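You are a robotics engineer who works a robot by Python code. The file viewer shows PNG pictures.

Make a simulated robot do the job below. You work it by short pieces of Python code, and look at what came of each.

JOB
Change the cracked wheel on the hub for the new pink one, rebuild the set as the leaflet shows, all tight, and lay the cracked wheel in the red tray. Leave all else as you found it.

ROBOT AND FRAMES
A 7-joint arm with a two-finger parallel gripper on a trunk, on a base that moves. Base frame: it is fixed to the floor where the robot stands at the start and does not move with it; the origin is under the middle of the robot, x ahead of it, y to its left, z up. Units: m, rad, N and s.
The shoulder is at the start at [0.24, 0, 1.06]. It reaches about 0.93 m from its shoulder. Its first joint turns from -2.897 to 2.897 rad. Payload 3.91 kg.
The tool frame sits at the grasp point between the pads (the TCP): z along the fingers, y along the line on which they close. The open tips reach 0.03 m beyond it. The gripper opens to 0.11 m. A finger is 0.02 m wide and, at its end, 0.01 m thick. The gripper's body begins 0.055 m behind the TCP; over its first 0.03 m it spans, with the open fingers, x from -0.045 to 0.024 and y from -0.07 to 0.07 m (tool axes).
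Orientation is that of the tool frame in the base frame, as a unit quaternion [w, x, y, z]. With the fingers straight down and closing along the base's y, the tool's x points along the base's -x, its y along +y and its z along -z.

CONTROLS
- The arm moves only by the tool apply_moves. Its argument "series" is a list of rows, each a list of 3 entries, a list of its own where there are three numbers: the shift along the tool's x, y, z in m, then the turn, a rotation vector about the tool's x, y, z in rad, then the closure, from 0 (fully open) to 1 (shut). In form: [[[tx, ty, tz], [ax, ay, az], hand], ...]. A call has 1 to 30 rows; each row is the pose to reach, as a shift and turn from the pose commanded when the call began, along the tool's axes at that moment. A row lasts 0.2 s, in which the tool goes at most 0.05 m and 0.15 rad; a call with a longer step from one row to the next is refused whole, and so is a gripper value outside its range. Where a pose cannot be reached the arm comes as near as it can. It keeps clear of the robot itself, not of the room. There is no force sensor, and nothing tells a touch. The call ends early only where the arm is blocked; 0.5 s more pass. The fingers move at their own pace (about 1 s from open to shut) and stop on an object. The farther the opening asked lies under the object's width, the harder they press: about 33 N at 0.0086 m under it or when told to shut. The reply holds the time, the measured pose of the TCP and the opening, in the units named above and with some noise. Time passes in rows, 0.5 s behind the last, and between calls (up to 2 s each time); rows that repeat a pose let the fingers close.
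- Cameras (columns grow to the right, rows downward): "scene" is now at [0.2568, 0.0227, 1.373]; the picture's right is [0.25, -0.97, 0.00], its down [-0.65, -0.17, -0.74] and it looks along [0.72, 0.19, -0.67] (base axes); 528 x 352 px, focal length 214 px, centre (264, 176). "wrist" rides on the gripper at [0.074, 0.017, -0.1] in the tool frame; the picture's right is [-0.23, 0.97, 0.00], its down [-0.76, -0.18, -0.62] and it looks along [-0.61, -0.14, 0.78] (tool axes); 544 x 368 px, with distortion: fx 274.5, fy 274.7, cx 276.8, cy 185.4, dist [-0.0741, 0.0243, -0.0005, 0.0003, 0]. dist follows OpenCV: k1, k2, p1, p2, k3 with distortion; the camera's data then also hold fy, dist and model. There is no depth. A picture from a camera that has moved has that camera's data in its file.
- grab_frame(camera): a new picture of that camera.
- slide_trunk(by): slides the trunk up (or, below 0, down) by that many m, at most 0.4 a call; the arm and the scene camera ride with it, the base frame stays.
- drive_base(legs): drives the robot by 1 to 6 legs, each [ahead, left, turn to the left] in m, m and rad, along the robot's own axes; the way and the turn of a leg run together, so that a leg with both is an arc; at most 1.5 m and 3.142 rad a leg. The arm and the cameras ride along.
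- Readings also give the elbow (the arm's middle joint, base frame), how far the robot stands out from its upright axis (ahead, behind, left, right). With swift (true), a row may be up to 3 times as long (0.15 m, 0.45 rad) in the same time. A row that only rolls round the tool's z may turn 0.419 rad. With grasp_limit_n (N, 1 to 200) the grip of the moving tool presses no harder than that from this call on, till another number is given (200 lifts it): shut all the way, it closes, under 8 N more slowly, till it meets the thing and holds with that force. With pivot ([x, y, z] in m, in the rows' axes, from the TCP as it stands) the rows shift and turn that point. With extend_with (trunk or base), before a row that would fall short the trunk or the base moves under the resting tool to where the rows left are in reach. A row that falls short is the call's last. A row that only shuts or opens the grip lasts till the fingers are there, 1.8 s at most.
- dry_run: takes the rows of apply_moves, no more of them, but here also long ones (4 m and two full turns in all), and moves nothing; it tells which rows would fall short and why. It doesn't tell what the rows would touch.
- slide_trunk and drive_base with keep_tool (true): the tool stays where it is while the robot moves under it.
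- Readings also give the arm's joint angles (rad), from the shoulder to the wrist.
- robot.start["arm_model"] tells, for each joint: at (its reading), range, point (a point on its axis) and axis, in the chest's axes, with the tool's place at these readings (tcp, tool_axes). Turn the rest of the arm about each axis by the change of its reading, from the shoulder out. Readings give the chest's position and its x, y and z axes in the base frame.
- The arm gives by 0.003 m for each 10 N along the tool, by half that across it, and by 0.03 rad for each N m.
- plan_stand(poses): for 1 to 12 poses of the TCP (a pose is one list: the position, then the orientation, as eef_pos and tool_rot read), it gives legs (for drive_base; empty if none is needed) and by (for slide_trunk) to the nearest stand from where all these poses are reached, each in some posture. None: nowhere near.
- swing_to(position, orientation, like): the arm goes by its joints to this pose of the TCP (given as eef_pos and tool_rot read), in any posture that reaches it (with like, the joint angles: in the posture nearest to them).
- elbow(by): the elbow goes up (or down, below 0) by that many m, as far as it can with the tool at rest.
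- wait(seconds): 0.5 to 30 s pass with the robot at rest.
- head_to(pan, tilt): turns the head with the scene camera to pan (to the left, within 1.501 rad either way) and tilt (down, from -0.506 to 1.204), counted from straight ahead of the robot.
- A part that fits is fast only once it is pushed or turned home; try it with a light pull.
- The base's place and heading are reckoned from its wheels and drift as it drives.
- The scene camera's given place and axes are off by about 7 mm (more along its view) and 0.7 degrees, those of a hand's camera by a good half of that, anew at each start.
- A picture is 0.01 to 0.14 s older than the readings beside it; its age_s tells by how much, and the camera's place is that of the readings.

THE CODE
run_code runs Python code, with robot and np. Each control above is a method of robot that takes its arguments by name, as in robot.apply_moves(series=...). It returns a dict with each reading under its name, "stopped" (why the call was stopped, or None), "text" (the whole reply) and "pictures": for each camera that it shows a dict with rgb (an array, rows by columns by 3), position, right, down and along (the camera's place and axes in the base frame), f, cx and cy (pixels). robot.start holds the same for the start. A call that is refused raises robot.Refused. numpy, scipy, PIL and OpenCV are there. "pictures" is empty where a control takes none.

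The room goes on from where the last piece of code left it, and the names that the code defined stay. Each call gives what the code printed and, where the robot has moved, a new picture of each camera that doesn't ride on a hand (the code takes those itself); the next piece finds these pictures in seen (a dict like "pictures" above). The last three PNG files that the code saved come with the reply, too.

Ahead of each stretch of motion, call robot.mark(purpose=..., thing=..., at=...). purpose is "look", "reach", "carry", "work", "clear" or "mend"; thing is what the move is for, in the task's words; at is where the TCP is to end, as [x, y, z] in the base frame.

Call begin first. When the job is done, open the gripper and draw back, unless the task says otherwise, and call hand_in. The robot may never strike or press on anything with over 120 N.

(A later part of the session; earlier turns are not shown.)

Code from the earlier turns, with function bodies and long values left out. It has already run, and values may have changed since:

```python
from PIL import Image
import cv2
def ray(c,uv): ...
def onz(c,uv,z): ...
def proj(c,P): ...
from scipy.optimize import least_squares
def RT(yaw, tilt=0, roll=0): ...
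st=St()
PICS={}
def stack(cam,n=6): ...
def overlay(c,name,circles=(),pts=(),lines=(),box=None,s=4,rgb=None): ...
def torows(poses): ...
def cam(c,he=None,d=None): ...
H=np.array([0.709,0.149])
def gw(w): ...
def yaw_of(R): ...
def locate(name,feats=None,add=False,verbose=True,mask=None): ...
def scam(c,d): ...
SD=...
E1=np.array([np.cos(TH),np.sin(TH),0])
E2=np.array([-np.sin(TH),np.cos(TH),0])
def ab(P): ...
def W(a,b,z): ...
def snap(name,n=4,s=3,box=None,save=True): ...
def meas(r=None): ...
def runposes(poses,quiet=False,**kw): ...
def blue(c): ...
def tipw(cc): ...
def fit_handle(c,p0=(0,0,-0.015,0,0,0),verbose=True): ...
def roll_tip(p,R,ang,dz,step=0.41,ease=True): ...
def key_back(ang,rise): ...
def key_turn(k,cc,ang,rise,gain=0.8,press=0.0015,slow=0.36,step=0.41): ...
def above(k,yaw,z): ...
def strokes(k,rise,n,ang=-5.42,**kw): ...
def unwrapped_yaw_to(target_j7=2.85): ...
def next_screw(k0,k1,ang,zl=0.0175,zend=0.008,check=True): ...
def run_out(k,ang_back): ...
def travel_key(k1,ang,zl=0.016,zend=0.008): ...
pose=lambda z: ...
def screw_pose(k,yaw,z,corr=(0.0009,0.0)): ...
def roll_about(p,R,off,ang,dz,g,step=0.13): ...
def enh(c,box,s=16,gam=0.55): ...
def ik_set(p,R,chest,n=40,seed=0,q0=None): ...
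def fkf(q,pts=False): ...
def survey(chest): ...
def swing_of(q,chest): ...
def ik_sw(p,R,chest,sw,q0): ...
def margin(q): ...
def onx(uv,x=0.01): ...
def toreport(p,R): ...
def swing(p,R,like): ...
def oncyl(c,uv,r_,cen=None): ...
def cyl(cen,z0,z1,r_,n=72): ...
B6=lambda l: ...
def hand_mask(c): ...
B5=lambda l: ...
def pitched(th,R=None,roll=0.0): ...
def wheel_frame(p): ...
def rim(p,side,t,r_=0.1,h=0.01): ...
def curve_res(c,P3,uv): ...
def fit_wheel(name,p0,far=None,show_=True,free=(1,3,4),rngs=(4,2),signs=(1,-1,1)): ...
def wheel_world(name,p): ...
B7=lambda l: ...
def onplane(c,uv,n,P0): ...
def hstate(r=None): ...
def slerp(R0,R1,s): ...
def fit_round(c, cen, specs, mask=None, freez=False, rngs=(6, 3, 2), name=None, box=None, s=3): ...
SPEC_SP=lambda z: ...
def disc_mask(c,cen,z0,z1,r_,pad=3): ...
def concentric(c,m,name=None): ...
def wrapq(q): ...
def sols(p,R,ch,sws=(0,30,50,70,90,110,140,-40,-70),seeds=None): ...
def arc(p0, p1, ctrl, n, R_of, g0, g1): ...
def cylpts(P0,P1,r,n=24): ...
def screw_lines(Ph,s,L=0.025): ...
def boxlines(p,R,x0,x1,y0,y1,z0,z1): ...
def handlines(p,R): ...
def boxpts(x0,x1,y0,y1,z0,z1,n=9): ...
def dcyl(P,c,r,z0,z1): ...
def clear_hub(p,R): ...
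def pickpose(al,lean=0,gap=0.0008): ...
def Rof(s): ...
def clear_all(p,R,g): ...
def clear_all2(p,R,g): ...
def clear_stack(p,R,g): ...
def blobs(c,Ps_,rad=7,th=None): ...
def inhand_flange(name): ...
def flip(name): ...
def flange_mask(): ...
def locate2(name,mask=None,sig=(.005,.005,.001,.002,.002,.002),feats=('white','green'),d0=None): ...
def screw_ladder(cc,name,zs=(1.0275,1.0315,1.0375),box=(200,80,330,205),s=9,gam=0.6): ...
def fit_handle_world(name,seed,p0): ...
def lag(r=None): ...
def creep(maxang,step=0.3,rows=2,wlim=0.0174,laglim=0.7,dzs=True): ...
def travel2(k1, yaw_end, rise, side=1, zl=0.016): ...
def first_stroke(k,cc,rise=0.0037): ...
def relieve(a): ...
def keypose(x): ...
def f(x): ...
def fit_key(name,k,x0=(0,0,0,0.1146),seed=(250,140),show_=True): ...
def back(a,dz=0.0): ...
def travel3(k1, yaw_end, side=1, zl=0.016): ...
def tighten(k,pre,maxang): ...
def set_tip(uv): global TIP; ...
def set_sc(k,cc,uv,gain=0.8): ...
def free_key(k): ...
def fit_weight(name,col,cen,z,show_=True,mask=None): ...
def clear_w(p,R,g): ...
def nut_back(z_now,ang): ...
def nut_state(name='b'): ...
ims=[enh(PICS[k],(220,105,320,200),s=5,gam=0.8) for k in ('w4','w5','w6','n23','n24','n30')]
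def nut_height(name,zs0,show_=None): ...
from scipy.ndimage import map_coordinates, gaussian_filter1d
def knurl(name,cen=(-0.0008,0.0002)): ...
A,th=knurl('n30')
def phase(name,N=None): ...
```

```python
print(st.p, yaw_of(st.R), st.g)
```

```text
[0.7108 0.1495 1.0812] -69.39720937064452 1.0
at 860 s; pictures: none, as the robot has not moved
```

```python
snap('n31',n=20,s=2); print(phase('n31',36), phase('n31'), phase('n30',36), lag())
print(robot.grab_frame(camera='wrist')['gripper_width'] if 'gripper_width' in robot.grab_frame(camera='wrist') else None)
```

```text
(36, np.float64(0.42), np.float64(127.0)) (np.int64(35), np.float64(0.43), np.float64(125.0)) (36, np.float64(0.42), np.float64(127.0)) 0.4273397833046033
None
at 860 s; pictures: n31.png
```

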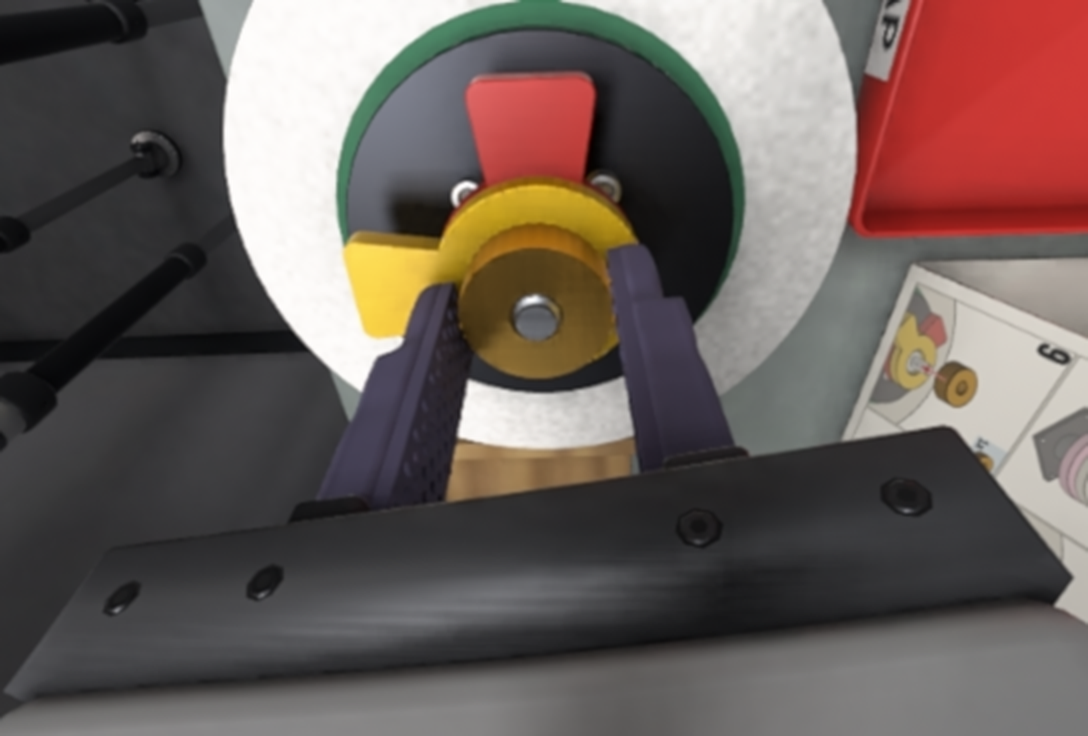

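```python
robot.mark(purpose='work',thing='brass nut',at=[float(x) for x in st.p])
y0=yaw_of(meas()[1])
print(creep(0.087,0.087,1,wlim=0.05,laglim=1.5,dzs=False))
print('measured turn',y0-yaw_of(meas()[1]))
snap('n32',n=20,s=2,save=False); print(phase('n32',36), phase('n32'))
```

```text
+0.09 w 0.0390 lag 0.89 j7 2.681 z -39.6
(0.087, False)
measured turn 4.517691205249463
(36, np.float64(0.29), np.float64(-45.0)) (np.int64(34), np.float64(0.34), np.float64(-38.0))
at 861 s; pictures: scene
```

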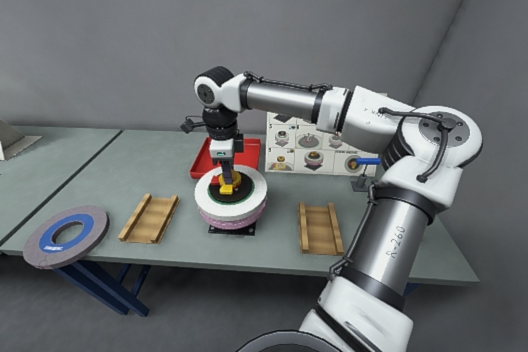

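```python
print(list(PICS.keys()))
for k,c in PICS.items():
    if k[0]=='n' and k[1:].isdigit():
        try:
            print(k,'yaw cmd %.1f meas %.1f'%(yaw_of(c['cmd'][1]),yaw_of(c['meas'][1])),'z %.4f'%c['meas'][0][2],'w %.4f'%c['w'],'j7 %.2f'%c['q'][6],phase(k,36))
        except Exception as e: print(k,e)
```

```text
['w1', 's1', 'leaf', 'S2', 'w2', 'w3', 'w4', 'w5', 'w6', 'n3', 'n4', 'n5', 'p1', 'p2', 'y1', 'y2', 'y3', 'y4', 'r1', 'r2', 'r3', 'r4', 'r5', 'k1', 'k2', 'k3', 'k4', 'k5', 'k6', 'k7', 'k8', 'k9', 'k10', 'a', 'b', 'x3', 'x5', 'x7', 'x9', 'k11', 'k12', 'k13', 'S6', 'x14', 'x16', 'x18', 'x20', 'x23', 'x26', 'x28', 'x30', 'x32', 'x35', 'x38', 'x40', 'x42', 'x44', 'k14', 'k15', 'k16', 'f1', 'f2', 'f3', 'g1', 'g2', 'g3', 'g4', 'g5', 'g6', 'f4', 'f5', 'f6', 'f7', 'S7', 'f8', 'f9', 'h1', 'h2', 'h3', 'h4', 'h5', 'h6', 'h7', 'h8', 'c1', 'c2', 'c3', 'c4', 'c5', 'c6', 'S8', 'c7', 'c8', 'd1', 'd2', 'd3', 'd4', 'd5', 'e0', 'e1', 'e2', 'e3', 'e4', 'e5', 'e6', 'e7', 'e8', 'e9', 'e10', 'e11', 'e12', 'i1', 'i2', 'i3', 'i4', 'i5', 'i6', 'i7', 'i8', 'j1', 'j2', 'j3', 'j4', 'j5', 'j6', 'm1', 'm2', 'm3', 'm4', 'm5', 'm6', 'm7', 'm8', 'm9', 'm10', 'n10', 'k20', 'k21', 'k22', 'k23', 'k24', 'k25', 'k26', 'k27', 'x52', 'x54', 'x56', 'x58', 'x63', 'x65', 'x67', 'x69', 'x73', 'x75', 'x77', 'x79', 'x83', 'x85', 'x87', 'x89', 'x91', 'z1', 'z2', 'z3', 'z4', 'z5', 'z6', 'x103', 'z7', 'k30', 'k31', 'k32', 'r10', 'r11', 'r12', 'r13', 'r14', 'y10', 'y11', 'y12', 'y13', 'y14', 'n20', 'n21', 'n22', 'n23', 'n24', 'n30', 'n31', 'n32']
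n3 yaw cmd 46.6 meas 46.9 z 1.0813 w 0.0395 j7 -2.77 (36, np.float64(0.6), np.float64(177.0))
n4 yaw cmd 46.6 meas 46.8 z 1.0835 w 0.0394 j7 -2.79 (36, np.float64(0.71), np.float64(-27.0))
n5 yaw cmd 46.6 meas 46.8 z 1.0867 w 0.0391 j7 -2.78 (36, np.float64(0.89), np.float64(74.0))
n10 yaw cmd -170.0 meas -170.1 z 1.1022 w 0.0501 j7 -1.90 (36, np.float64(2.07), np.float64(71.0))
n20 yaw cmd 100.4 meas 100.2 z 0.9530 w 0.0542 j7 -0.85 (36, np.float64(0.81), np.float64(-41.0))
n21 yaw cmd 100.4 meas 100.2 z 0.9135 w 0.0392 j7 -0.86 (36, np.float64(0.19), np.float64(41.0))
n22 yaw cmd -120.0 meas -120.3 z 1.1022 w 0.0392 j7 -2.73 (36, np.float64(0.03), np.float64(130.0))
n23 yaw cmd -120.0 meas -120.3 z 1.0895 w 0.0392 j7 -2.73 (36, np.float64(0.56), np.float64(78.0))
n24 yaw cmd -80.9 meas -80.8 z 1.0866 w 0.0392 j7 2.79 (36, np.float64(0.47), np.float64(69.0))
n30 yaw cmd -69.4 meas -69.0 z 1.0804 w 0.0393 j7 2.60 (36, np.float64(0.42), np.float64(127.0))
n31 yaw cmd -69.4 meas -69.0 z 1.0804 w 0.0393 j7 2.60 (36, np.float64(0.42), np.float64(127.0))
n32 yaw cmd -74.4 meas -73.5 z 1.0804 w 0.0390 j7 2.68 (36, np.float64(0.29), np.float64(-45.0))
at 861 s; pictures: none, as the robot has not moved
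```

```python
for k in ['w4','w5','w6','n3','n4','n5','n23','n24','n30','n31','n32']:
    c=PICS[k]
    try:
        print(k,np.round(c['meas'][0],4),'yaw %.1f'%yaw_of(c['meas'][1]),'w %.4f'%c['w'])
        nut_height(k,0.002)
    except Exception as e: print(k,'err',e)
from PIL import Image
def crop(k,box,s): 
    return Image.fromarray(PICS[k]['rgb']).crop(box).resize(((box[2]-box[0])*s,(box[3]-box[1])*s),Image.BICUBIC)
box=(215,90,325,200)
im=Image.new('RGB',(3*550,550))
for i,k in enumerate(['w6','n3','n32']): im.paste(crop(k,box,5),(550*i,0))
im.save('cmp.png')
```

```text
w4 [0.7098 0.1491 1.0777] yaw 80.0 w 0.0394
centre [-0.0011  0.0003] dz -0.0 dr [-0.03] n [65] med 0.13
centre [-0.001   0.0001] dz 0.0 dr [0.22] n [53] med 0.1
  => w4 stud above nut top 1.86 mm dy -0.19
w5 [0.7108 0.15   1.0786] yaw 46.8 w 0.0394
centre [-0.0022  0.0005] dz 0.0 dr [0.23] n [58] med 0.09
centre [-0.0014  0.    ] dz -0.0 dr [-0.02] n [53] med 0.11
  => w5 stud above nut top 0.81 mm dy -0.51
w6 [0.7115 0.1495 1.0799] yaw 46.9 w 0.0394
centre [-0.0027  0.0008] dz 0.0 dr [0.46] n [54] med 0.1
centre [-0.001   0.0003] dz -0.0 dr [-0.02] n [53] med 0.05
  => w6 stud above nut top -0.68 mm dy -0.54
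n3 [0.7103 0.1494 1.0813] yaw 46.9 w 0.0395
centre [-0.0038  0.0012] dz 0.0 dr [0.77] n [42] med 0.1
centre [-0.0011  0.0003] dz -0.0 dr [-0.05] n [53] med 0.05
  => n3 stud above nut top -2.15 mm dy -0.81
n4 [0.7111 0.1498 1.0835] yaw 46.8 w 0.0394
centre [ 0.001  -0.0001] dz -0.0 dr [-0.29] n [11] med 0.12
centre [-0.0015  0.0003] dz -0.0 dr [-0.11] n [53] med 0.05
  => n4 stud above nut top 6.24 mm dy 0.41
n5 [0.7119 0.1493 1.0867] yaw 46.8 w 0.0391
centre [ 0.0015 -0.0004] dz -0.0 dr [-0.66] n [35] med 0.2
centre [-0.0015  0.0003] dz -0.0 dr [-0.17] n [53] med 0.08
  => n5 stud above nut top 7.25 mm dy 0.67
n23 [0.7126 0.1475 1.0895] yaw -120.3 w 0.0392
centre [-0.002  -0.0032] dz 0.0 dr [1.13] n [18] med 0.78
centre [0.0022 0.0006] dz 0.0 dr [3.61] n [26] med 0.26
  => n23 stud above nut top -4.97 mm dy 3.83
n24 [0.7129 0.1463 1.0866] yaw -80.8 w 0.0392
centre [-0.0042  0.0012] dz 0.0 dr [0.79] n [56] med 0.06
centre [-0.0012  0.0004] dz 0.0 dr [0.11] n [53] med 0.07
  => n24 stud above nut top -2.83 mm dy -0.78
n30 [0.7116 0.1458 1.0804] yaw -69.0 w 0.0393
centre [-0.0008  0.0002] dz -0.0 dr [-0.15] n [66] med 0.08
centre [-0.001   0.0002] dz -0.0 dr [-0.01] n [53] med 0.18
  => n30 stud above nut top 2.25 mm dy 0.06
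n31 [0.7116 0.1458 1.0804] yaw -69.0 w 0.0393
centre [-0.0006  0.0001] dz -0.0 dr [-0.21] n [66] med 0.08
centre [-0.0008  0.0002] dz -0.0 dr [-0.03] n [53] med 0.16
  => n31 stud above nut top 2.26 mm dy 0.06
n32 [0.7116 0.1458 1.0804] yaw -73.5 w 0.0390
centre [-0.0007  0.0001] dz -0.0 dr [-0.19] n [67] med 0.1
centre [-0.0008  0.0002] dz 0.0 dr [0.] n [53] med 0.12
  => n32 stud above nut top 2.19 mm dy 0.06
at 861 s; pictures: cmp.png
```

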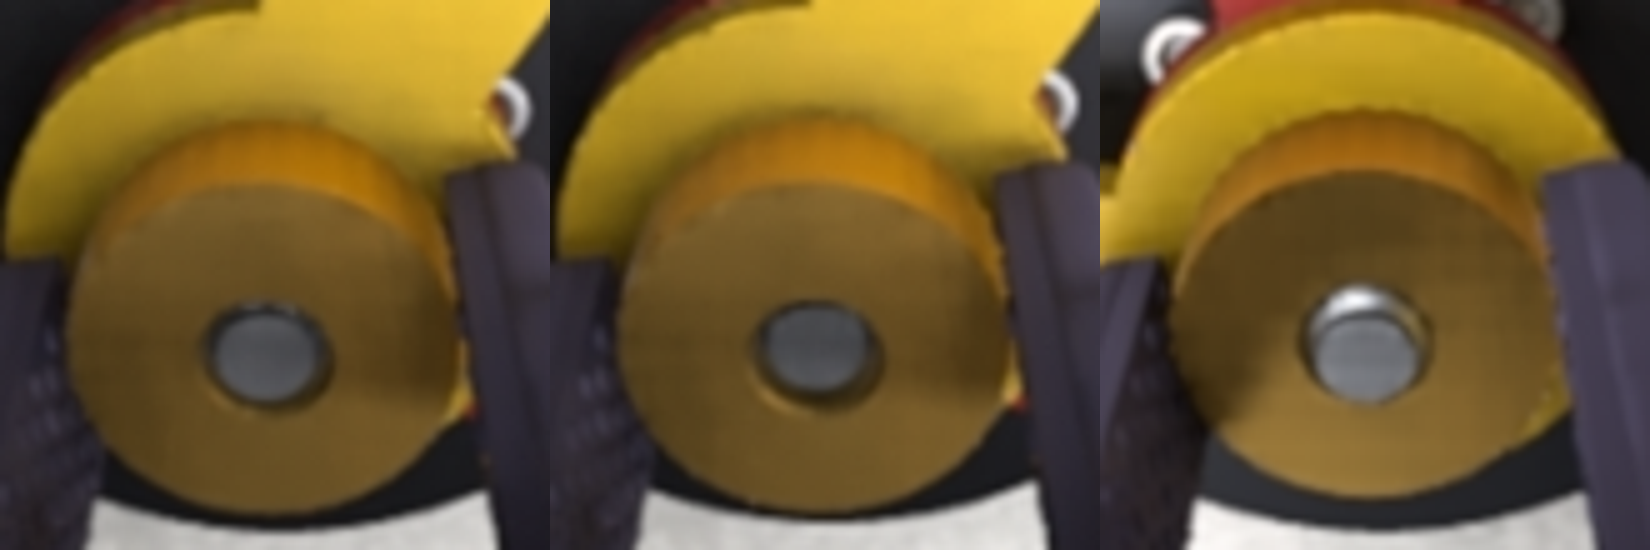

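```python
print({k:v for k,v in st.last.items() if k not in('pictures','text')})
S9=stack('scene',10); sc=scam(S9,SD)
def rect(a0,a1,b0,b1,z): return np.array([W(a0,b0,z),W(a1,b0,z),W(a1,b1,z),W(a0,b1,z),W(a0,b0,z)])
overlay(sc,'t.png',circles=[(0.5208,0.596,0.9,0.1),(0.5208,0.596,0.9,0.0385),(*H[:2],0.999,0.1)],lines=[rect(0.15,0.39,-0.047,0.195,0.91)],box=(10,110,300,290),s=5)
```

```text
{'stopped': None, 'time': 860.6, 'eef_pos': [0.7116, 0.1458, 1.0804], 'tool_rot': [0.001, 0.598, 0.801, -0.001], 'gripper_width': 0.039, 'joint angles': [0.503, 1.958, -1.433, 1.869, 1.979, -1.583, 2.681], 'elbow': [0.6185, -0.204, 1.2698], "joints allow a turn about the tool's z of": [0.349, -5.76], 'trunk travel left (down, up)': [-0.641, 0.041], 'robot x, y, heading': [0.0684, -0.0713, -0.007], 'stands out': [0.702, 0.34, 0.34, 0.34], 'chest position': [0.2112, -0.0721, 1.1265], 'chest axes': [[1.0, -0.0012, 0.0], [0.0012, 1.0, 0.0], [0.0, 0.0, 1.0]], 'head pan, tilt': [0.257, 0.731]}
distinct 10
at 861 s; pictures: t.png
```

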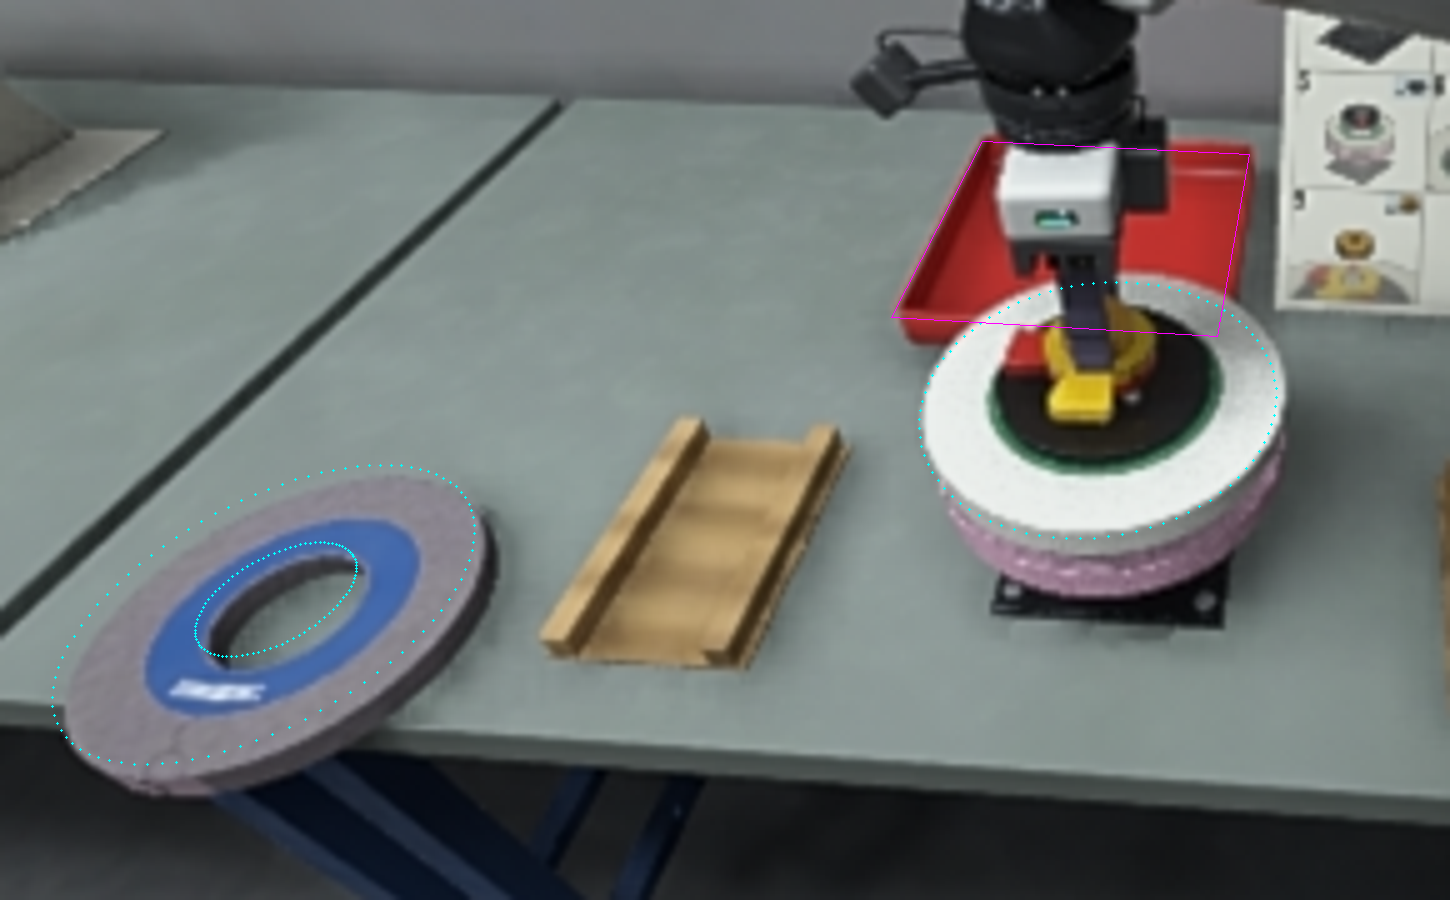

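```python
cor={'NL':W(0.15,0.195,0.91),'NR':W(0.15,-0.047,0.91),'FL':W(0.39,0.195,0.91),'FR':W(0.39,-0.047,0.91)}
for k,c in PICS.items():
    if 'cmd' not in c or c['rgb'].shape[0]!=368: continue
    try:
        cc=cam(c); m=hand_mask(c); vis=[]
        for n_,P in cor.items():
            if (P-cc['position'])@cc['along']<0.05: continue
            u,v=proj(cc,P)[0]
            d=(P-cc['position']); ang=np.degrees(np.arccos(d@cc['along']/np.linalg.norm(d)))
            if ang<55 and 5<u<538 and 5<v<362 and not m[int(v),int(u)]:
                px_=c['rgb'][max(0,int(v)-5):int(v)+6,max(0,int(u)-5):int(u)+6].astype(float)
                if ((px_[...,0]-px_[...,1])>70).any(): vis.append(n_)
        if len(vis)>=2: print(k,vis,np.round(c['meas'][0],3),round(yaw_of(c['meas'][1])))
    except Exception as e: pass
```

```text
w3 ['NL', 'FR'] [0.708 0.15  1.11 ] 80
x3 ['NR', 'FL'] [0.696 0.128 1.128] 103
x5 ['NR', 'FL'] [0.696 0.127 1.127] 103
x7 ['NR', 'FL'] [0.696 0.128 1.128] 104
x9 ['NR', 'FL'] [0.695 0.127 1.131] 103
x14 ['NR', 'FL'] [0.734 0.133 1.127] 103
x18 ['NR', 'FL'] [0.734 0.133 1.13 ] 103
x38 ['NL', 'FL'] [0.689 0.164 1.126] 112
x40 ['NL', 'FL'] [0.687 0.164 1.127] 112
x42 ['NL', 'FL'] [0.689 0.163 1.128] 112
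x44 ['NL', 'FL'] [0.69  0.165 1.128] 112
z1 ['NL', 'FL'] [0.694 0.158 1.128] 115
z2 ['NL', 'NR', 'FL'] [0.736 0.13  1.139] 118
z3 ['NL', 'NR', 'FL'] [0.736 0.131 1.138] 118
r14 ['NL', 'FL'] [0.712 0.147 1.11 ] 100
at 861 s; pictures: none, as the robot has not moved
```

```python
def dense(P,n=20): return np.concatenate([np.linspace(P[i],P[i+1],n) for i in range(len(P)-1)])
def ovl(k,name,rects,s=2,box=None):
    cc=cam(PICS[k]); ls=[]
    for r_ in rects:
        P=dense(rect(*r_)); d=P-cc['position']; ok=(d@cc['along'])/np.linalg.norm(d,axis=1)>0.55
        ls+= [P[i:i+2] for i in range(len(P)-1) if ok[i] and ok[i+1]]
    overlay(cc,name,lines=ls,s=s,box=box)
R0=[(0.15,0.39,-0.047,0.195,0.91)]
ovl('z2','a.png',R0); ovl('n32','b.png',R0); ovl('r14','c.png',R0)
```

```text
at 861 s; pictures: a.png, b.png, c.png
```

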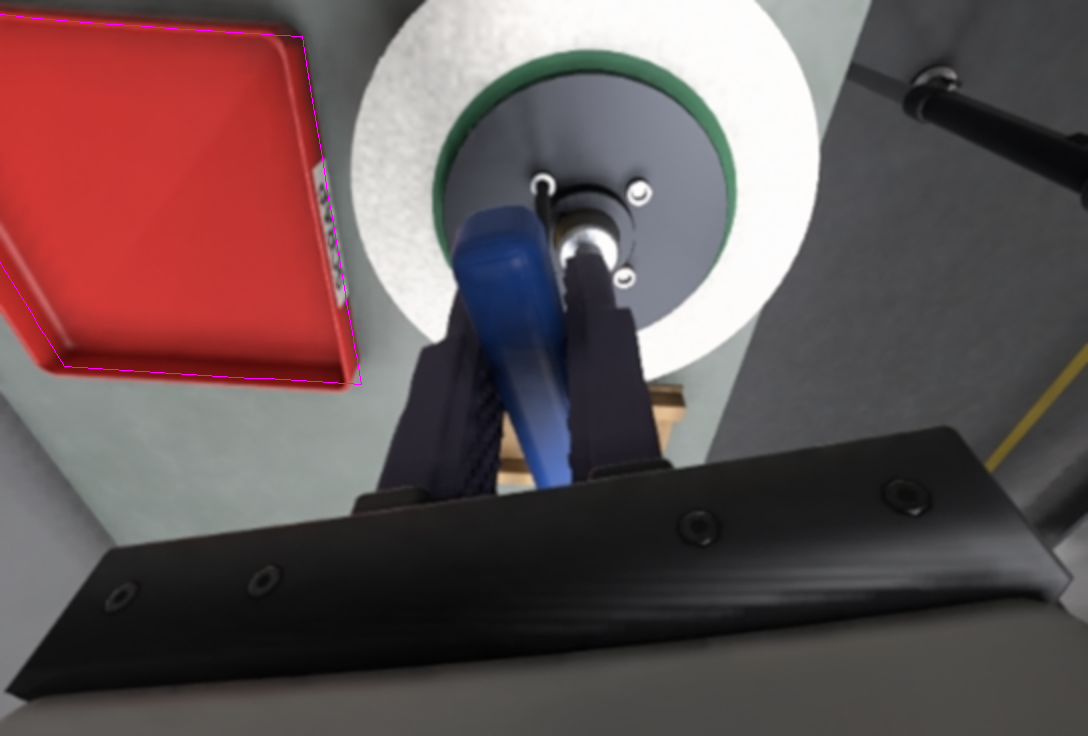

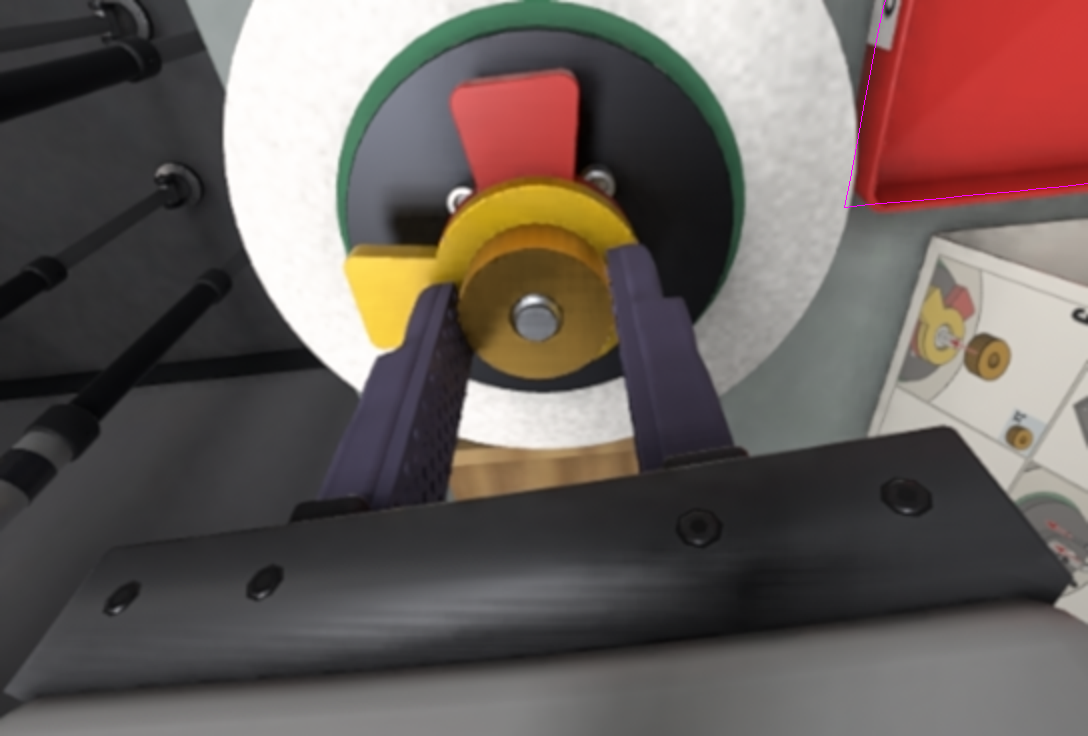

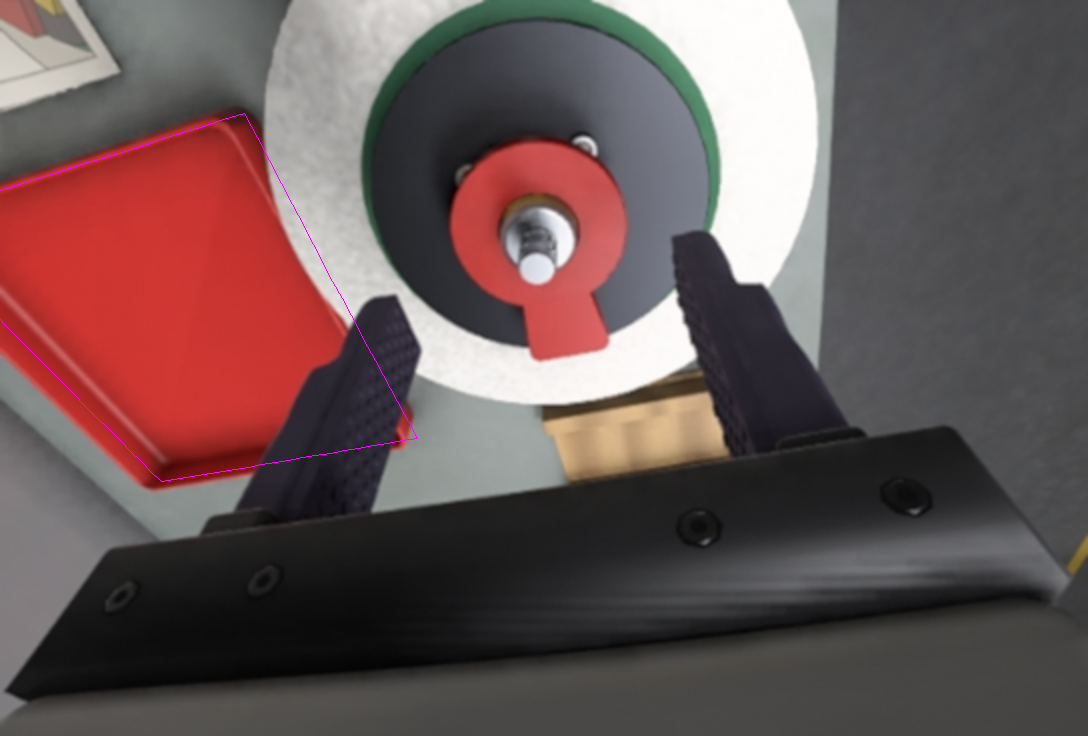

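```python
def tray_pts(k):
    c=PICS[k]; a=c['rgb'].astype(float); red=((a[...,0]-a[...,1])>28)&(a[...,0]>1.45*a[...,1])
    n,lab,stt,_=cv2.connectedComponentsWithStats(red.astype(np.uint8)); cc=cam(c)
    best=None
    for i in range(1,n):
        if stt[i,4]<1500: continue
        ys,xs=np.nonzero(lab==i); P=ab(onz(cc,(xs.mean(),ys.mean()),0.89))
        if 0.15<P[0]<0.4 and -0.05<P[1]<0.2: best=i
    if best is None: return None
    cs,_=cv2.findContours((lab==best).astype(np.uint8),cv2.RETR_EXTERNAL,cv2.CHAIN_APPROX_NONE); E=max(cs,key=len)[:,0,:]
    m=hand_mask(c); white=cv2.dilate((a.min(2)>150).astype(np.uint8),np.ones((9,9),np.uint8))>0
    blue=cv2.dilate(((a[...,2]-a[...,0])>25).astype(np.uint8),np.ones((9,9),np.uint8))>0
    ok=(E[:,0]>2)&(E[:,0]<541)&(E[:,1]>2)&(E[:,1]<365)&~m[E[:,1],E[:,0]]&~white[E[:,1],E[:,0]]&~blue[E[:,1],E[:,0]]
    E=E[ok][::6].astype(float); D=np.array([ray(cc,e)[1] for e in E]); return cc['position'],D
TO={k:tray_pts(k) for k in ['w3','x3','x14','x38','z1','z2','r14','n32','n31','n24','n23','y14','k22','n10']}
TO={k:v for k,v in TO.items() if v is not None and len(v[1])>5}
def tres(p,o,D):
    ca,cb,ha,hb,zr,dr,yw=p; out=[]
    for s in np.linspace(0,1,5):
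        z=0.88+s*(zr-0.88); P=o+D*((z-o[2])/D[:,2])[:,None]; d=P-np.r_[H,0]; A=d@E1-ca; B=d@E2-cb
        A,B=A*np.cos(yw)+B*np.sin(yw),-A*np.sin(yw)+B*np.cos(yw); rc=0.012
        qa=np.abs(A)-(ha-dr*(1-s))+rc; qb=np.abs(B)-(hb-dr*(1-s))+rc
        out.append(np.hypot(np.maximum(qa,0),np.maximum(qb,0))+np.minimum(np.maximum(qa,qb),0)-rc)
    return np.min(out,0)
s_=least_squares(lambda p:np.concatenate([tres(p,*v) for v in TO.values()])*1000,[0.28,0.075,0.125,0.125,0.91,0.0,0.0],x_scale=[1e-3]*6+[1e-2],loss='cauchy',f_scale=1.0)
TP=s_.x; print(TP.round(4),np.median(np.abs(s_.fun)).round(2)); print({k:(len(v[1]),round(np.median(np.abs(tres(TP,*v)))*1000,2)) for k,v in TO.items()})
R0=[(TP[0]-TP[2],TP[0]+TP[2],TP[1]-TP[3],TP[1]+TP[3],TP[4])]
ovl('z2','a.png',R0); ovl('r14','c.png',R0)
```

```text
[0.2846 0.0758 0.1269 0.1267 0.9114 0.0037 0.0053] 0.37
{'x3': (32, np.float64(0.32)), 'x14': (63, np.float64(0.37)), 'x38': (18, np.float64(0.28)), 'z1': (16, np.float64(0.37)), 'z2': (70, np.float64(0.34)), 'r14': (37, np.float64(0.39)), 'n32': (23, np.float64(0.25)), 'n31': (22, np.float64(0.52)), 'n24': (29, np.float64(0.65))}
at 861 s; pictures: a.png, c.png
```

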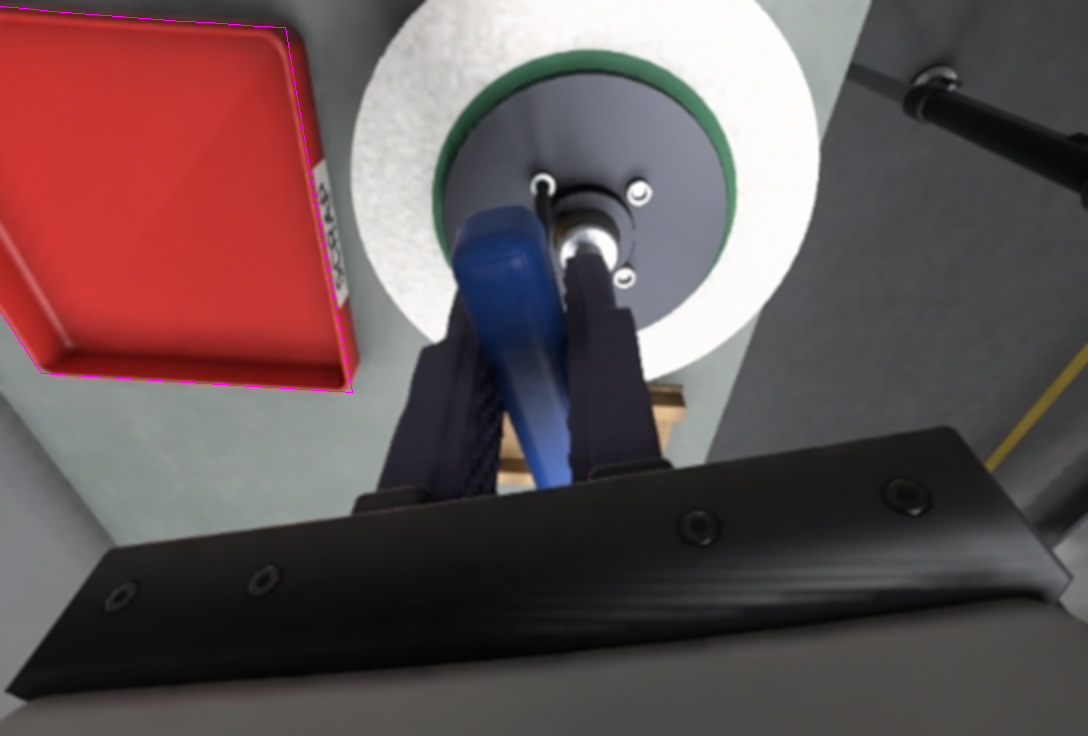

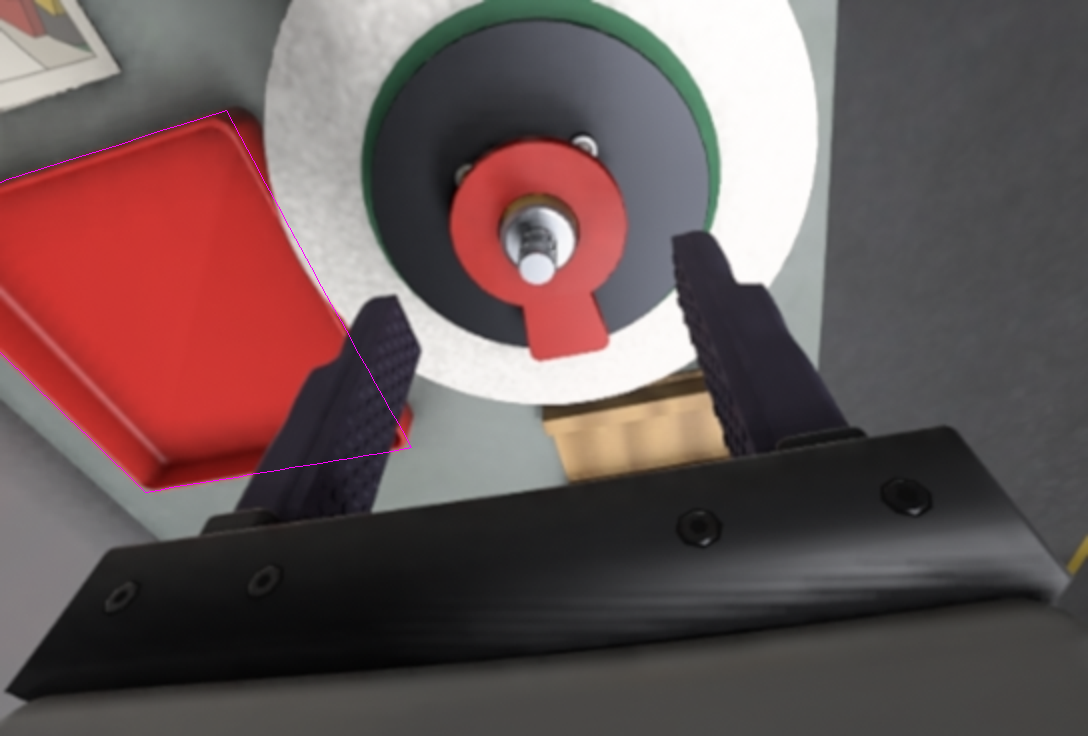

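```python
TC=W(TP[0],TP[1],0)[:2]; CW=np.array([0.5208,0.596]); print(TC)
def ub(b): return np.array([np.cos(np.radians(b)),np.sin(np.radians(b))])
for bp,bt,dy in [(235.35,235.35,-270),(255,235.35,-270),(235.35,235.35,-90),(145.35,145.35,-90)]:
    pp=np.r_[CW+0.069*ub(bp),0.913]; pt=np.r_[TC+0.069*ub(bt),0.917]; Rp=RT(bp+dy); Rt=RT(bt+dy)
    up_=np.array([0,0,0.07]); g=gw(0.08)
    ps=[(st.p+[0,0,0.05],st.R,g),((st.p+pp)/2*[1,1,0]+[0,0,1.13],RT((yaw_of(st.R)+bp+dy)/2),g),(pp+up_,Rp,g),(pp,Rp,g),(pp+up_,Rp,g),(pt+up_,Rt,g),(pt,Rt,g),(pt+[0,0,0.15],Rt,g)]
    r=robot.dry_run(series=torows(ps)); print(bp,bt,dy,pp.round(3),pt.round(3),'\n',r['text'],'\n')
```

```text
[0.9776 0.2757]
235.35 235.35 -270 [0.482 0.539 0.913] [0.938 0.219 0.917] 
 every row is in reach 

255 235.35 -270 [0.503 0.529 0.913] [0.938 0.219 0.917] 
 every row is in reach 

235.35 235.35 -90 [0.482 0.539 0.913] [0.938 0.219 0.917] 
 every row is in reach 

145.35 145.35 -90 [0.464 0.635 0.913] [0.921 0.315 0.917] 
 would fall short: row 8 (row 8: the arm is stretched; short by 0.08 m and 0.0 rad; no clear posture reaches the last pose from here; it does with the base 0.1 m ahead and 0.0 to the left; it does with the tool turned by [0.436, -0.297, 0.0] rad about the base axes; with extend_with the robot looks for a place from which the rows are in reach)
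at 861 s; pictures: scene
```

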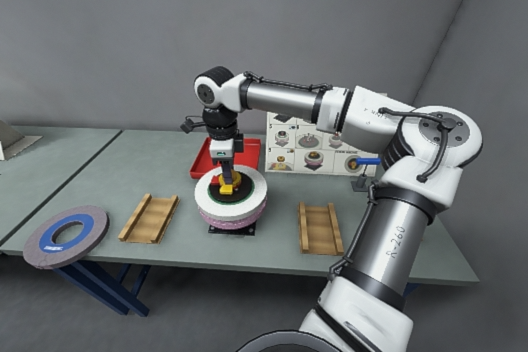

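```python
cc=locate('n32')
c=PICS['n32']; a=c['rgb'].astype(float)
# lobe bearings from the lobes' outer parts only
def lobe(name,col,z):
    c=PICS[name]; cc=cam(c); a=c['rgb'].astype(float)
    msk=((a[...,0]-a[...,1])>60)&(a[...,1]<110) if col=='red' else ((np.minimum(a[...,0],a[...,1])-a[...,2])>70)
    an=np.radians(np.arange(0,360,0.25)); out=[]
    for r_ in (0.038,0.042,0.046):
        uv=proj(cc,np.c_[H[0]+r_*np.cos(an),H[1]+r_*np.sin(an),np.full(len(an),z)])
        v=map_coordinates(msk.astype(float),uv.T[::-1],order=1)>0.5
        b=np.degrees(an[v]); out.append((round(b.min(),1),round(b.max(),1),round((b.min()+b.max())/2,1)) if len(b) else None)
    return out
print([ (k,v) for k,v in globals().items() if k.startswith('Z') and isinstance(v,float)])
for z in (1.030,1.035): print('red',z,lobe('n32','red',z))
for z in (1.040,1.044): print('yellow',z,lobe('n32','yellow',z))
print('crack bearing', np.degrees(np.arctan2(*(onz(sc,(10+175/5,110+745/5),0.9)-onz(sc,(10+285/5,110+612/5),0.9))[1::-1]))%360)
```

```text
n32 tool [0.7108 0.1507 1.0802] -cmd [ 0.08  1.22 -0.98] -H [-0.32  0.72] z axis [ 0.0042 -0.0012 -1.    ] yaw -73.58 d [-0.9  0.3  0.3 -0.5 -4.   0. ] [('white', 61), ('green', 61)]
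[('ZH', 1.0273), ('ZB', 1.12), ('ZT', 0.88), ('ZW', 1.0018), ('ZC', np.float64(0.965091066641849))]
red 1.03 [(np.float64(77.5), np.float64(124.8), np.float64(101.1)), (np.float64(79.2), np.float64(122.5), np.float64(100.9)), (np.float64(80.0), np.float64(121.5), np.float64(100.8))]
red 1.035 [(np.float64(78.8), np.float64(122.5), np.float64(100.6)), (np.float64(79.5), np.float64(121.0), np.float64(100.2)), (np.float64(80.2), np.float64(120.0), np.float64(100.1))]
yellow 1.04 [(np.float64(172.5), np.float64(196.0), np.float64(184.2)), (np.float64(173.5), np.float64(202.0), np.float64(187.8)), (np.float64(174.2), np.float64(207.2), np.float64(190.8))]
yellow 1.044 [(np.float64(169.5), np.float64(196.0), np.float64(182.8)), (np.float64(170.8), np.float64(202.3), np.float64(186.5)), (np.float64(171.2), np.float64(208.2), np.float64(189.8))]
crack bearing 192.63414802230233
at 861 s; pictures: none, as the robot has not moved
```

```python
robot.mark(purpose='clear',thing='brass nut',at=[float(st.p[0]),float(st.p[1]),1.115])
g1=gw(0.052)
runposes([(st.p,st.R,g1),(st.p+[0,0,0.012],st.R,g1)],quiet=True) if False else None
bp=245.0; pre=np.r_[CW+0.069*ub(bp),0.985]; y0=yaw_of(st.R); y1=bp-270
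p1=st.p+np.array([0,0,0.028])
ps=[(st.p,st.R,g1),(st.p+[0,0,0.010],st.R,g1),(p1,st.R,g1)]
path=arc(p1,pre,[p1+[0,0,0.035],np.r_[0.6*p1[:2]+0.4*pre[:2],1.14],np.r_[pre[:2],1.09]],13,lambda s:RT(y0+(y1-y0)*s),g1,gw(0.085))
for p,R,g in path: print(p.round(3),round(np.linalg.norm(p[:2]-H),3),end=' | ')
print(robot.dry_run(series=torows(ps+path))['text'])
print(max(np.linalg.norm(b[0]-a[0]) for a,b in zip(ps+path,(ps+path)[1:])))
```

```text
[0.695 0.177 1.127] 0.031 | [0.676 0.21  1.129] 0.07 | [0.657 0.244 1.128] 0.108 | [0.638 0.277 1.125] 0.146 | [0.619 0.31  1.12 ] 0.185 | [0.6   0.343 1.114] 0.223 | [0.582 0.376 1.105] 0.26 | [0.563 0.408 1.095] 0.297 | [0.545 0.44  1.083] 0.334 | [0.528 0.47  1.067] 0.369 | [0.511 0.499 1.047] 0.402 | [0.498 0.523 1.021] 0.43 | [0.492 0.533 0.985] 0.442 | every row is in reach
0.03849583879366184
at 861 s; pictures: scene
```

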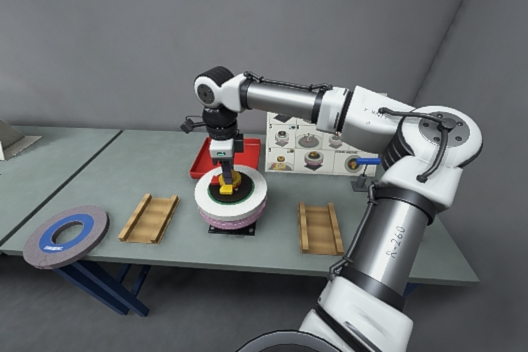

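```python
robot.mark(purpose='clear',thing='brass nut',at=[float(x) for x in p1])
runposes(ps,quiet=True); snap('n33',n=10,s=2)
robot.mark(purpose='reach',thing='cracked wheel',at=[float(pre[0]),float(pre[1]),0.913])
runposes(path); snap('q1',n=10,s=2); print(st.last['joint angles'])
```

```text
t 865.7 pos [0.4954 0.5355 0.983 ] err_mm [ 3.8  2.  -2. ] rot err [0.005 0.005 0.003] w 0.0851 stop None q [-0.674, 1.761, -1.667, 1.201, 1.787, -1.548, 2.297]
[-0.674, 1.761, -1.667, 1.201, 1.787, -1.548, 2.297]
at 866 s; pictures: scene, n33.png, q1.png
```

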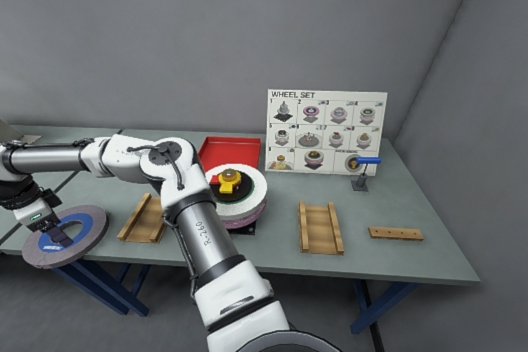

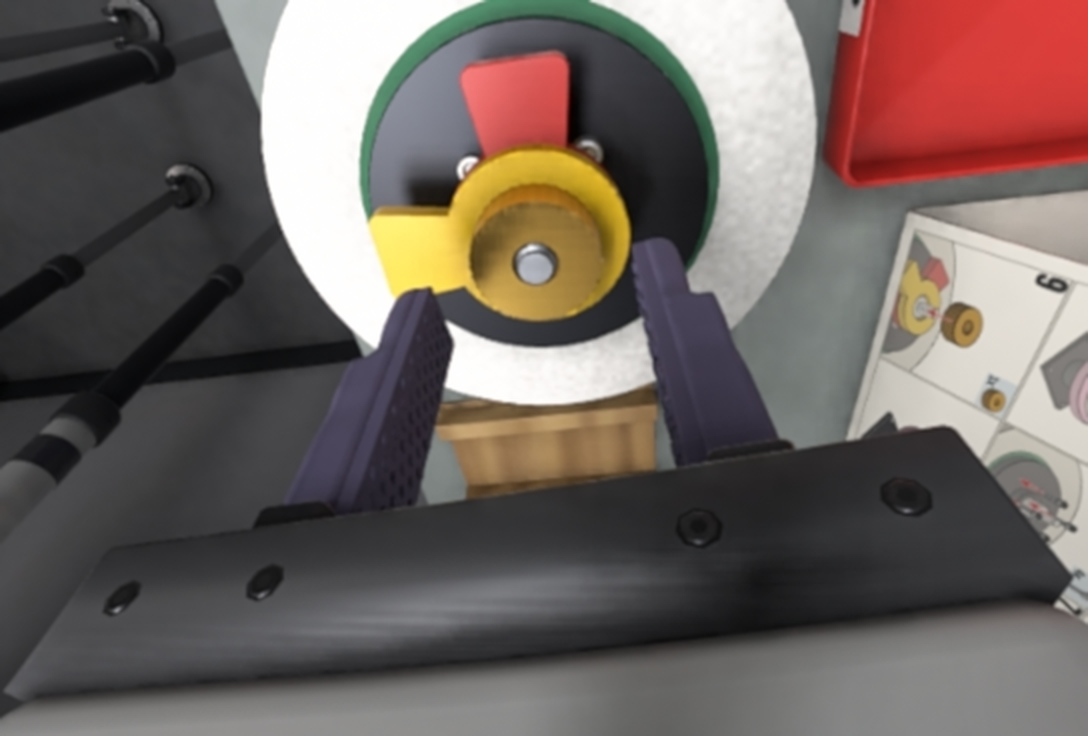

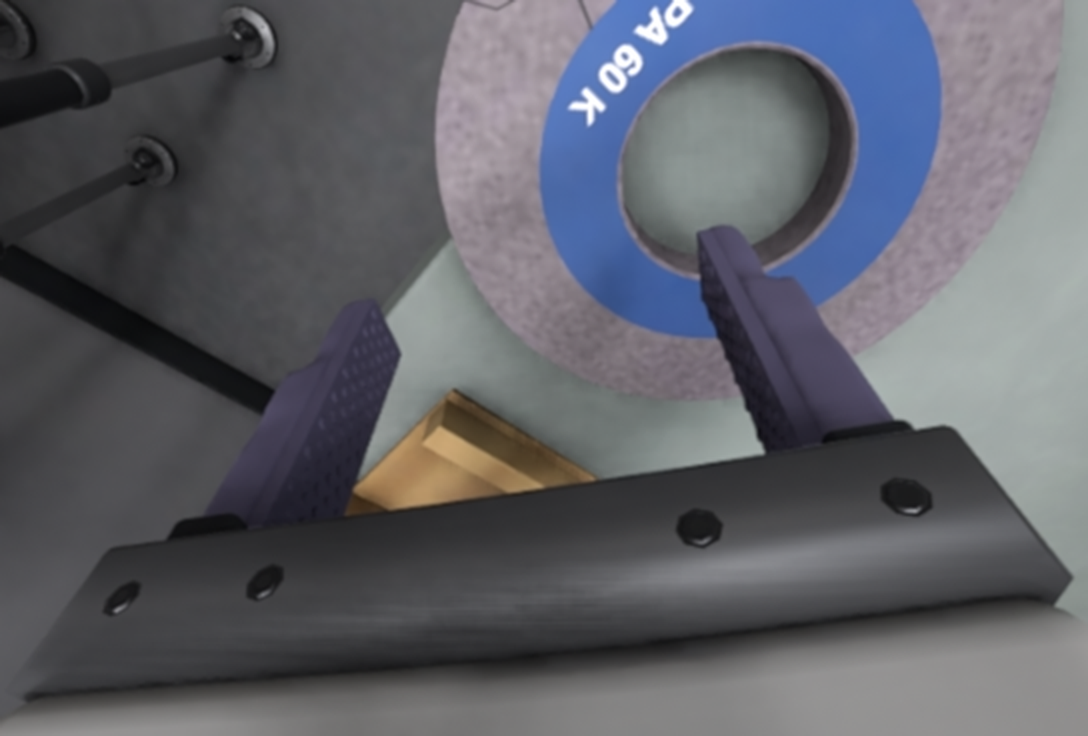

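```python
c=PICS['q1']; cc=cam(c); a=c['rgb'].astype(float); m=hand_mask(c)
print('tool',cc['tp'],cc['tp']-c['cmd'][0],cc['tR'][:,2])
blue=((a[...,2]-a[...,0])>45)&(a[...,2]-a[...,1]>30)
cs,_=cv2.findContours(cv2.morphologyEx(blue.astype(np.uint8),cv2.MORPH_OPEN,np.ones((3,3),np.uint8)),cv2.RETR_LIST,cv2.CHAIN_APPROX_NONE)
E=np.concatenate([k[:,0,:] for k in cs if len(k)>150]); E=E[~m[E[:,1],E[:,0]]&(E[:,1]>2)][::3].astype(float)
P=np.array([onz(cc,e,0.9)[:2] for e in E]); rr=np.linalg.norm(P-CW,axis=1); print(np.histogram(rr,bins=12))
outer=rr>0.055
f=lambda p:np.hypot(*(P-p[:2]).T)-np.where(outer,p[2],p[3])
s_=least_squares(f,[*CW,0.065,0.04],loss='cauchy',f_scale=0.0005); print(s_.x,np.median(np.abs(s_.fun)))
cen,dz=fit_round(cc,s_.x[:2],[(0.9,0.1,dict(minv=6),(0,360)),(0.9,s_.x[2],dict(minv=8),(0,360))],m,name='t.png',s=2)
print('wheel in tool',cc['tR'].T@(np.r_[cen,0.9]-cc['tp']))
locate('n33'); print('red',lobe('n33','red',1.035),'yellow',lobe('n33','yellow',1.044))
```

```text
tool [0.495  0.5353 0.9839] [ 0.0033  0.0018 -0.0011] [-0.0053  0.0033 -1.    ]
(array([55, 31,  9,  3,  8,  2,  9,  0,  0,  3, 49, 62]), array([0.0375, 0.0401, 0.0427, 0.0453, 0.0479, 0.0505, 0.053 , 0.0556,
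       0.0582, 0.0608, 0.0634, 0.066 , 0.0686]))
[0.5234 0.5963 0.066  0.0404] 0.00019230980582889134
centre [0.5233 0.5963] dz 0.0 dr [0.29 0.25] n [34, 73] med 0.13
wheel in tool [-0.0006  0.0672  0.084 ]
n33 tool [0.7116 0.1507 1.1094] -cmd [0.87 1.24 0.22] -H [0.47 0.74] z axis [ 0.0063 -0.0008 -1.    ] yaw -74.32 d [-1.6  0.2  0.1  0.2 -5.8 -0. ] [('white', 63), ('green', 74)]
red [(np.float64(78.8), np.float64(122.5), np.float64(100.6)), (np.float64(79.2), np.float64(121.2), np.float64(100.2)), (np.float64(80.5), np.float64(109.5), np.float64(95.0))] yellow [(np.float64(168.5), np.float64(213.2), np.float64(190.9)), (np.float64(169.8), np.float64(206.5), np.float64(188.1)), (np.float64(171.0), np.float64(205.2), np.float64(188.1))]
at 866 s; pictures: t.png
```

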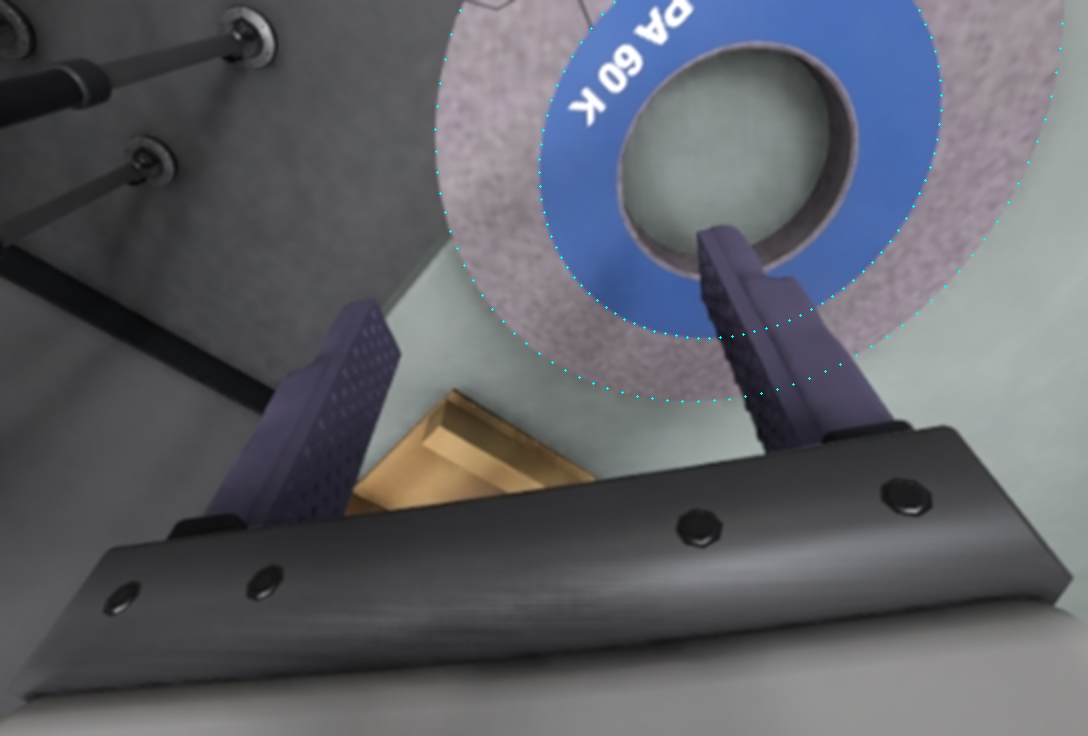

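```python
CW=cen.copy(); off=(cc['tp']-c['cmd'][0])
pg=np.r_[CW+0.0686*ub(bp)-off[:2],0.9142]
robot.mark(purpose='reach',thing='cracked wheel',at=[float(x) for x in pg])
R=st.R; g=gw(0.080)
runposes([(np.r_[pg[:2],0.955],R,g),(np.r_[pg[:2],0.930],R,g),(np.r_[pg[:2],0.918],R,g),(pg,R,gw(0.076)),(pg,R,1.0)])
snap('q2',n=8,s=2); print(cam(PICS['q2'])['tp'])
```

```text
t 867.8 pos [0.4938 0.5358 0.9118] err_mm [ 2.9  3.5 -2.4] rot err [ 0.003  0.003 -0.001] w 0.0616 stop None q [-0.672, 1.672, -1.728, 1.223, 1.723, -1.457, 2.316]
[0.4937 0.5353 0.9122]
at 868 s; pictures: scene, q2.png
```

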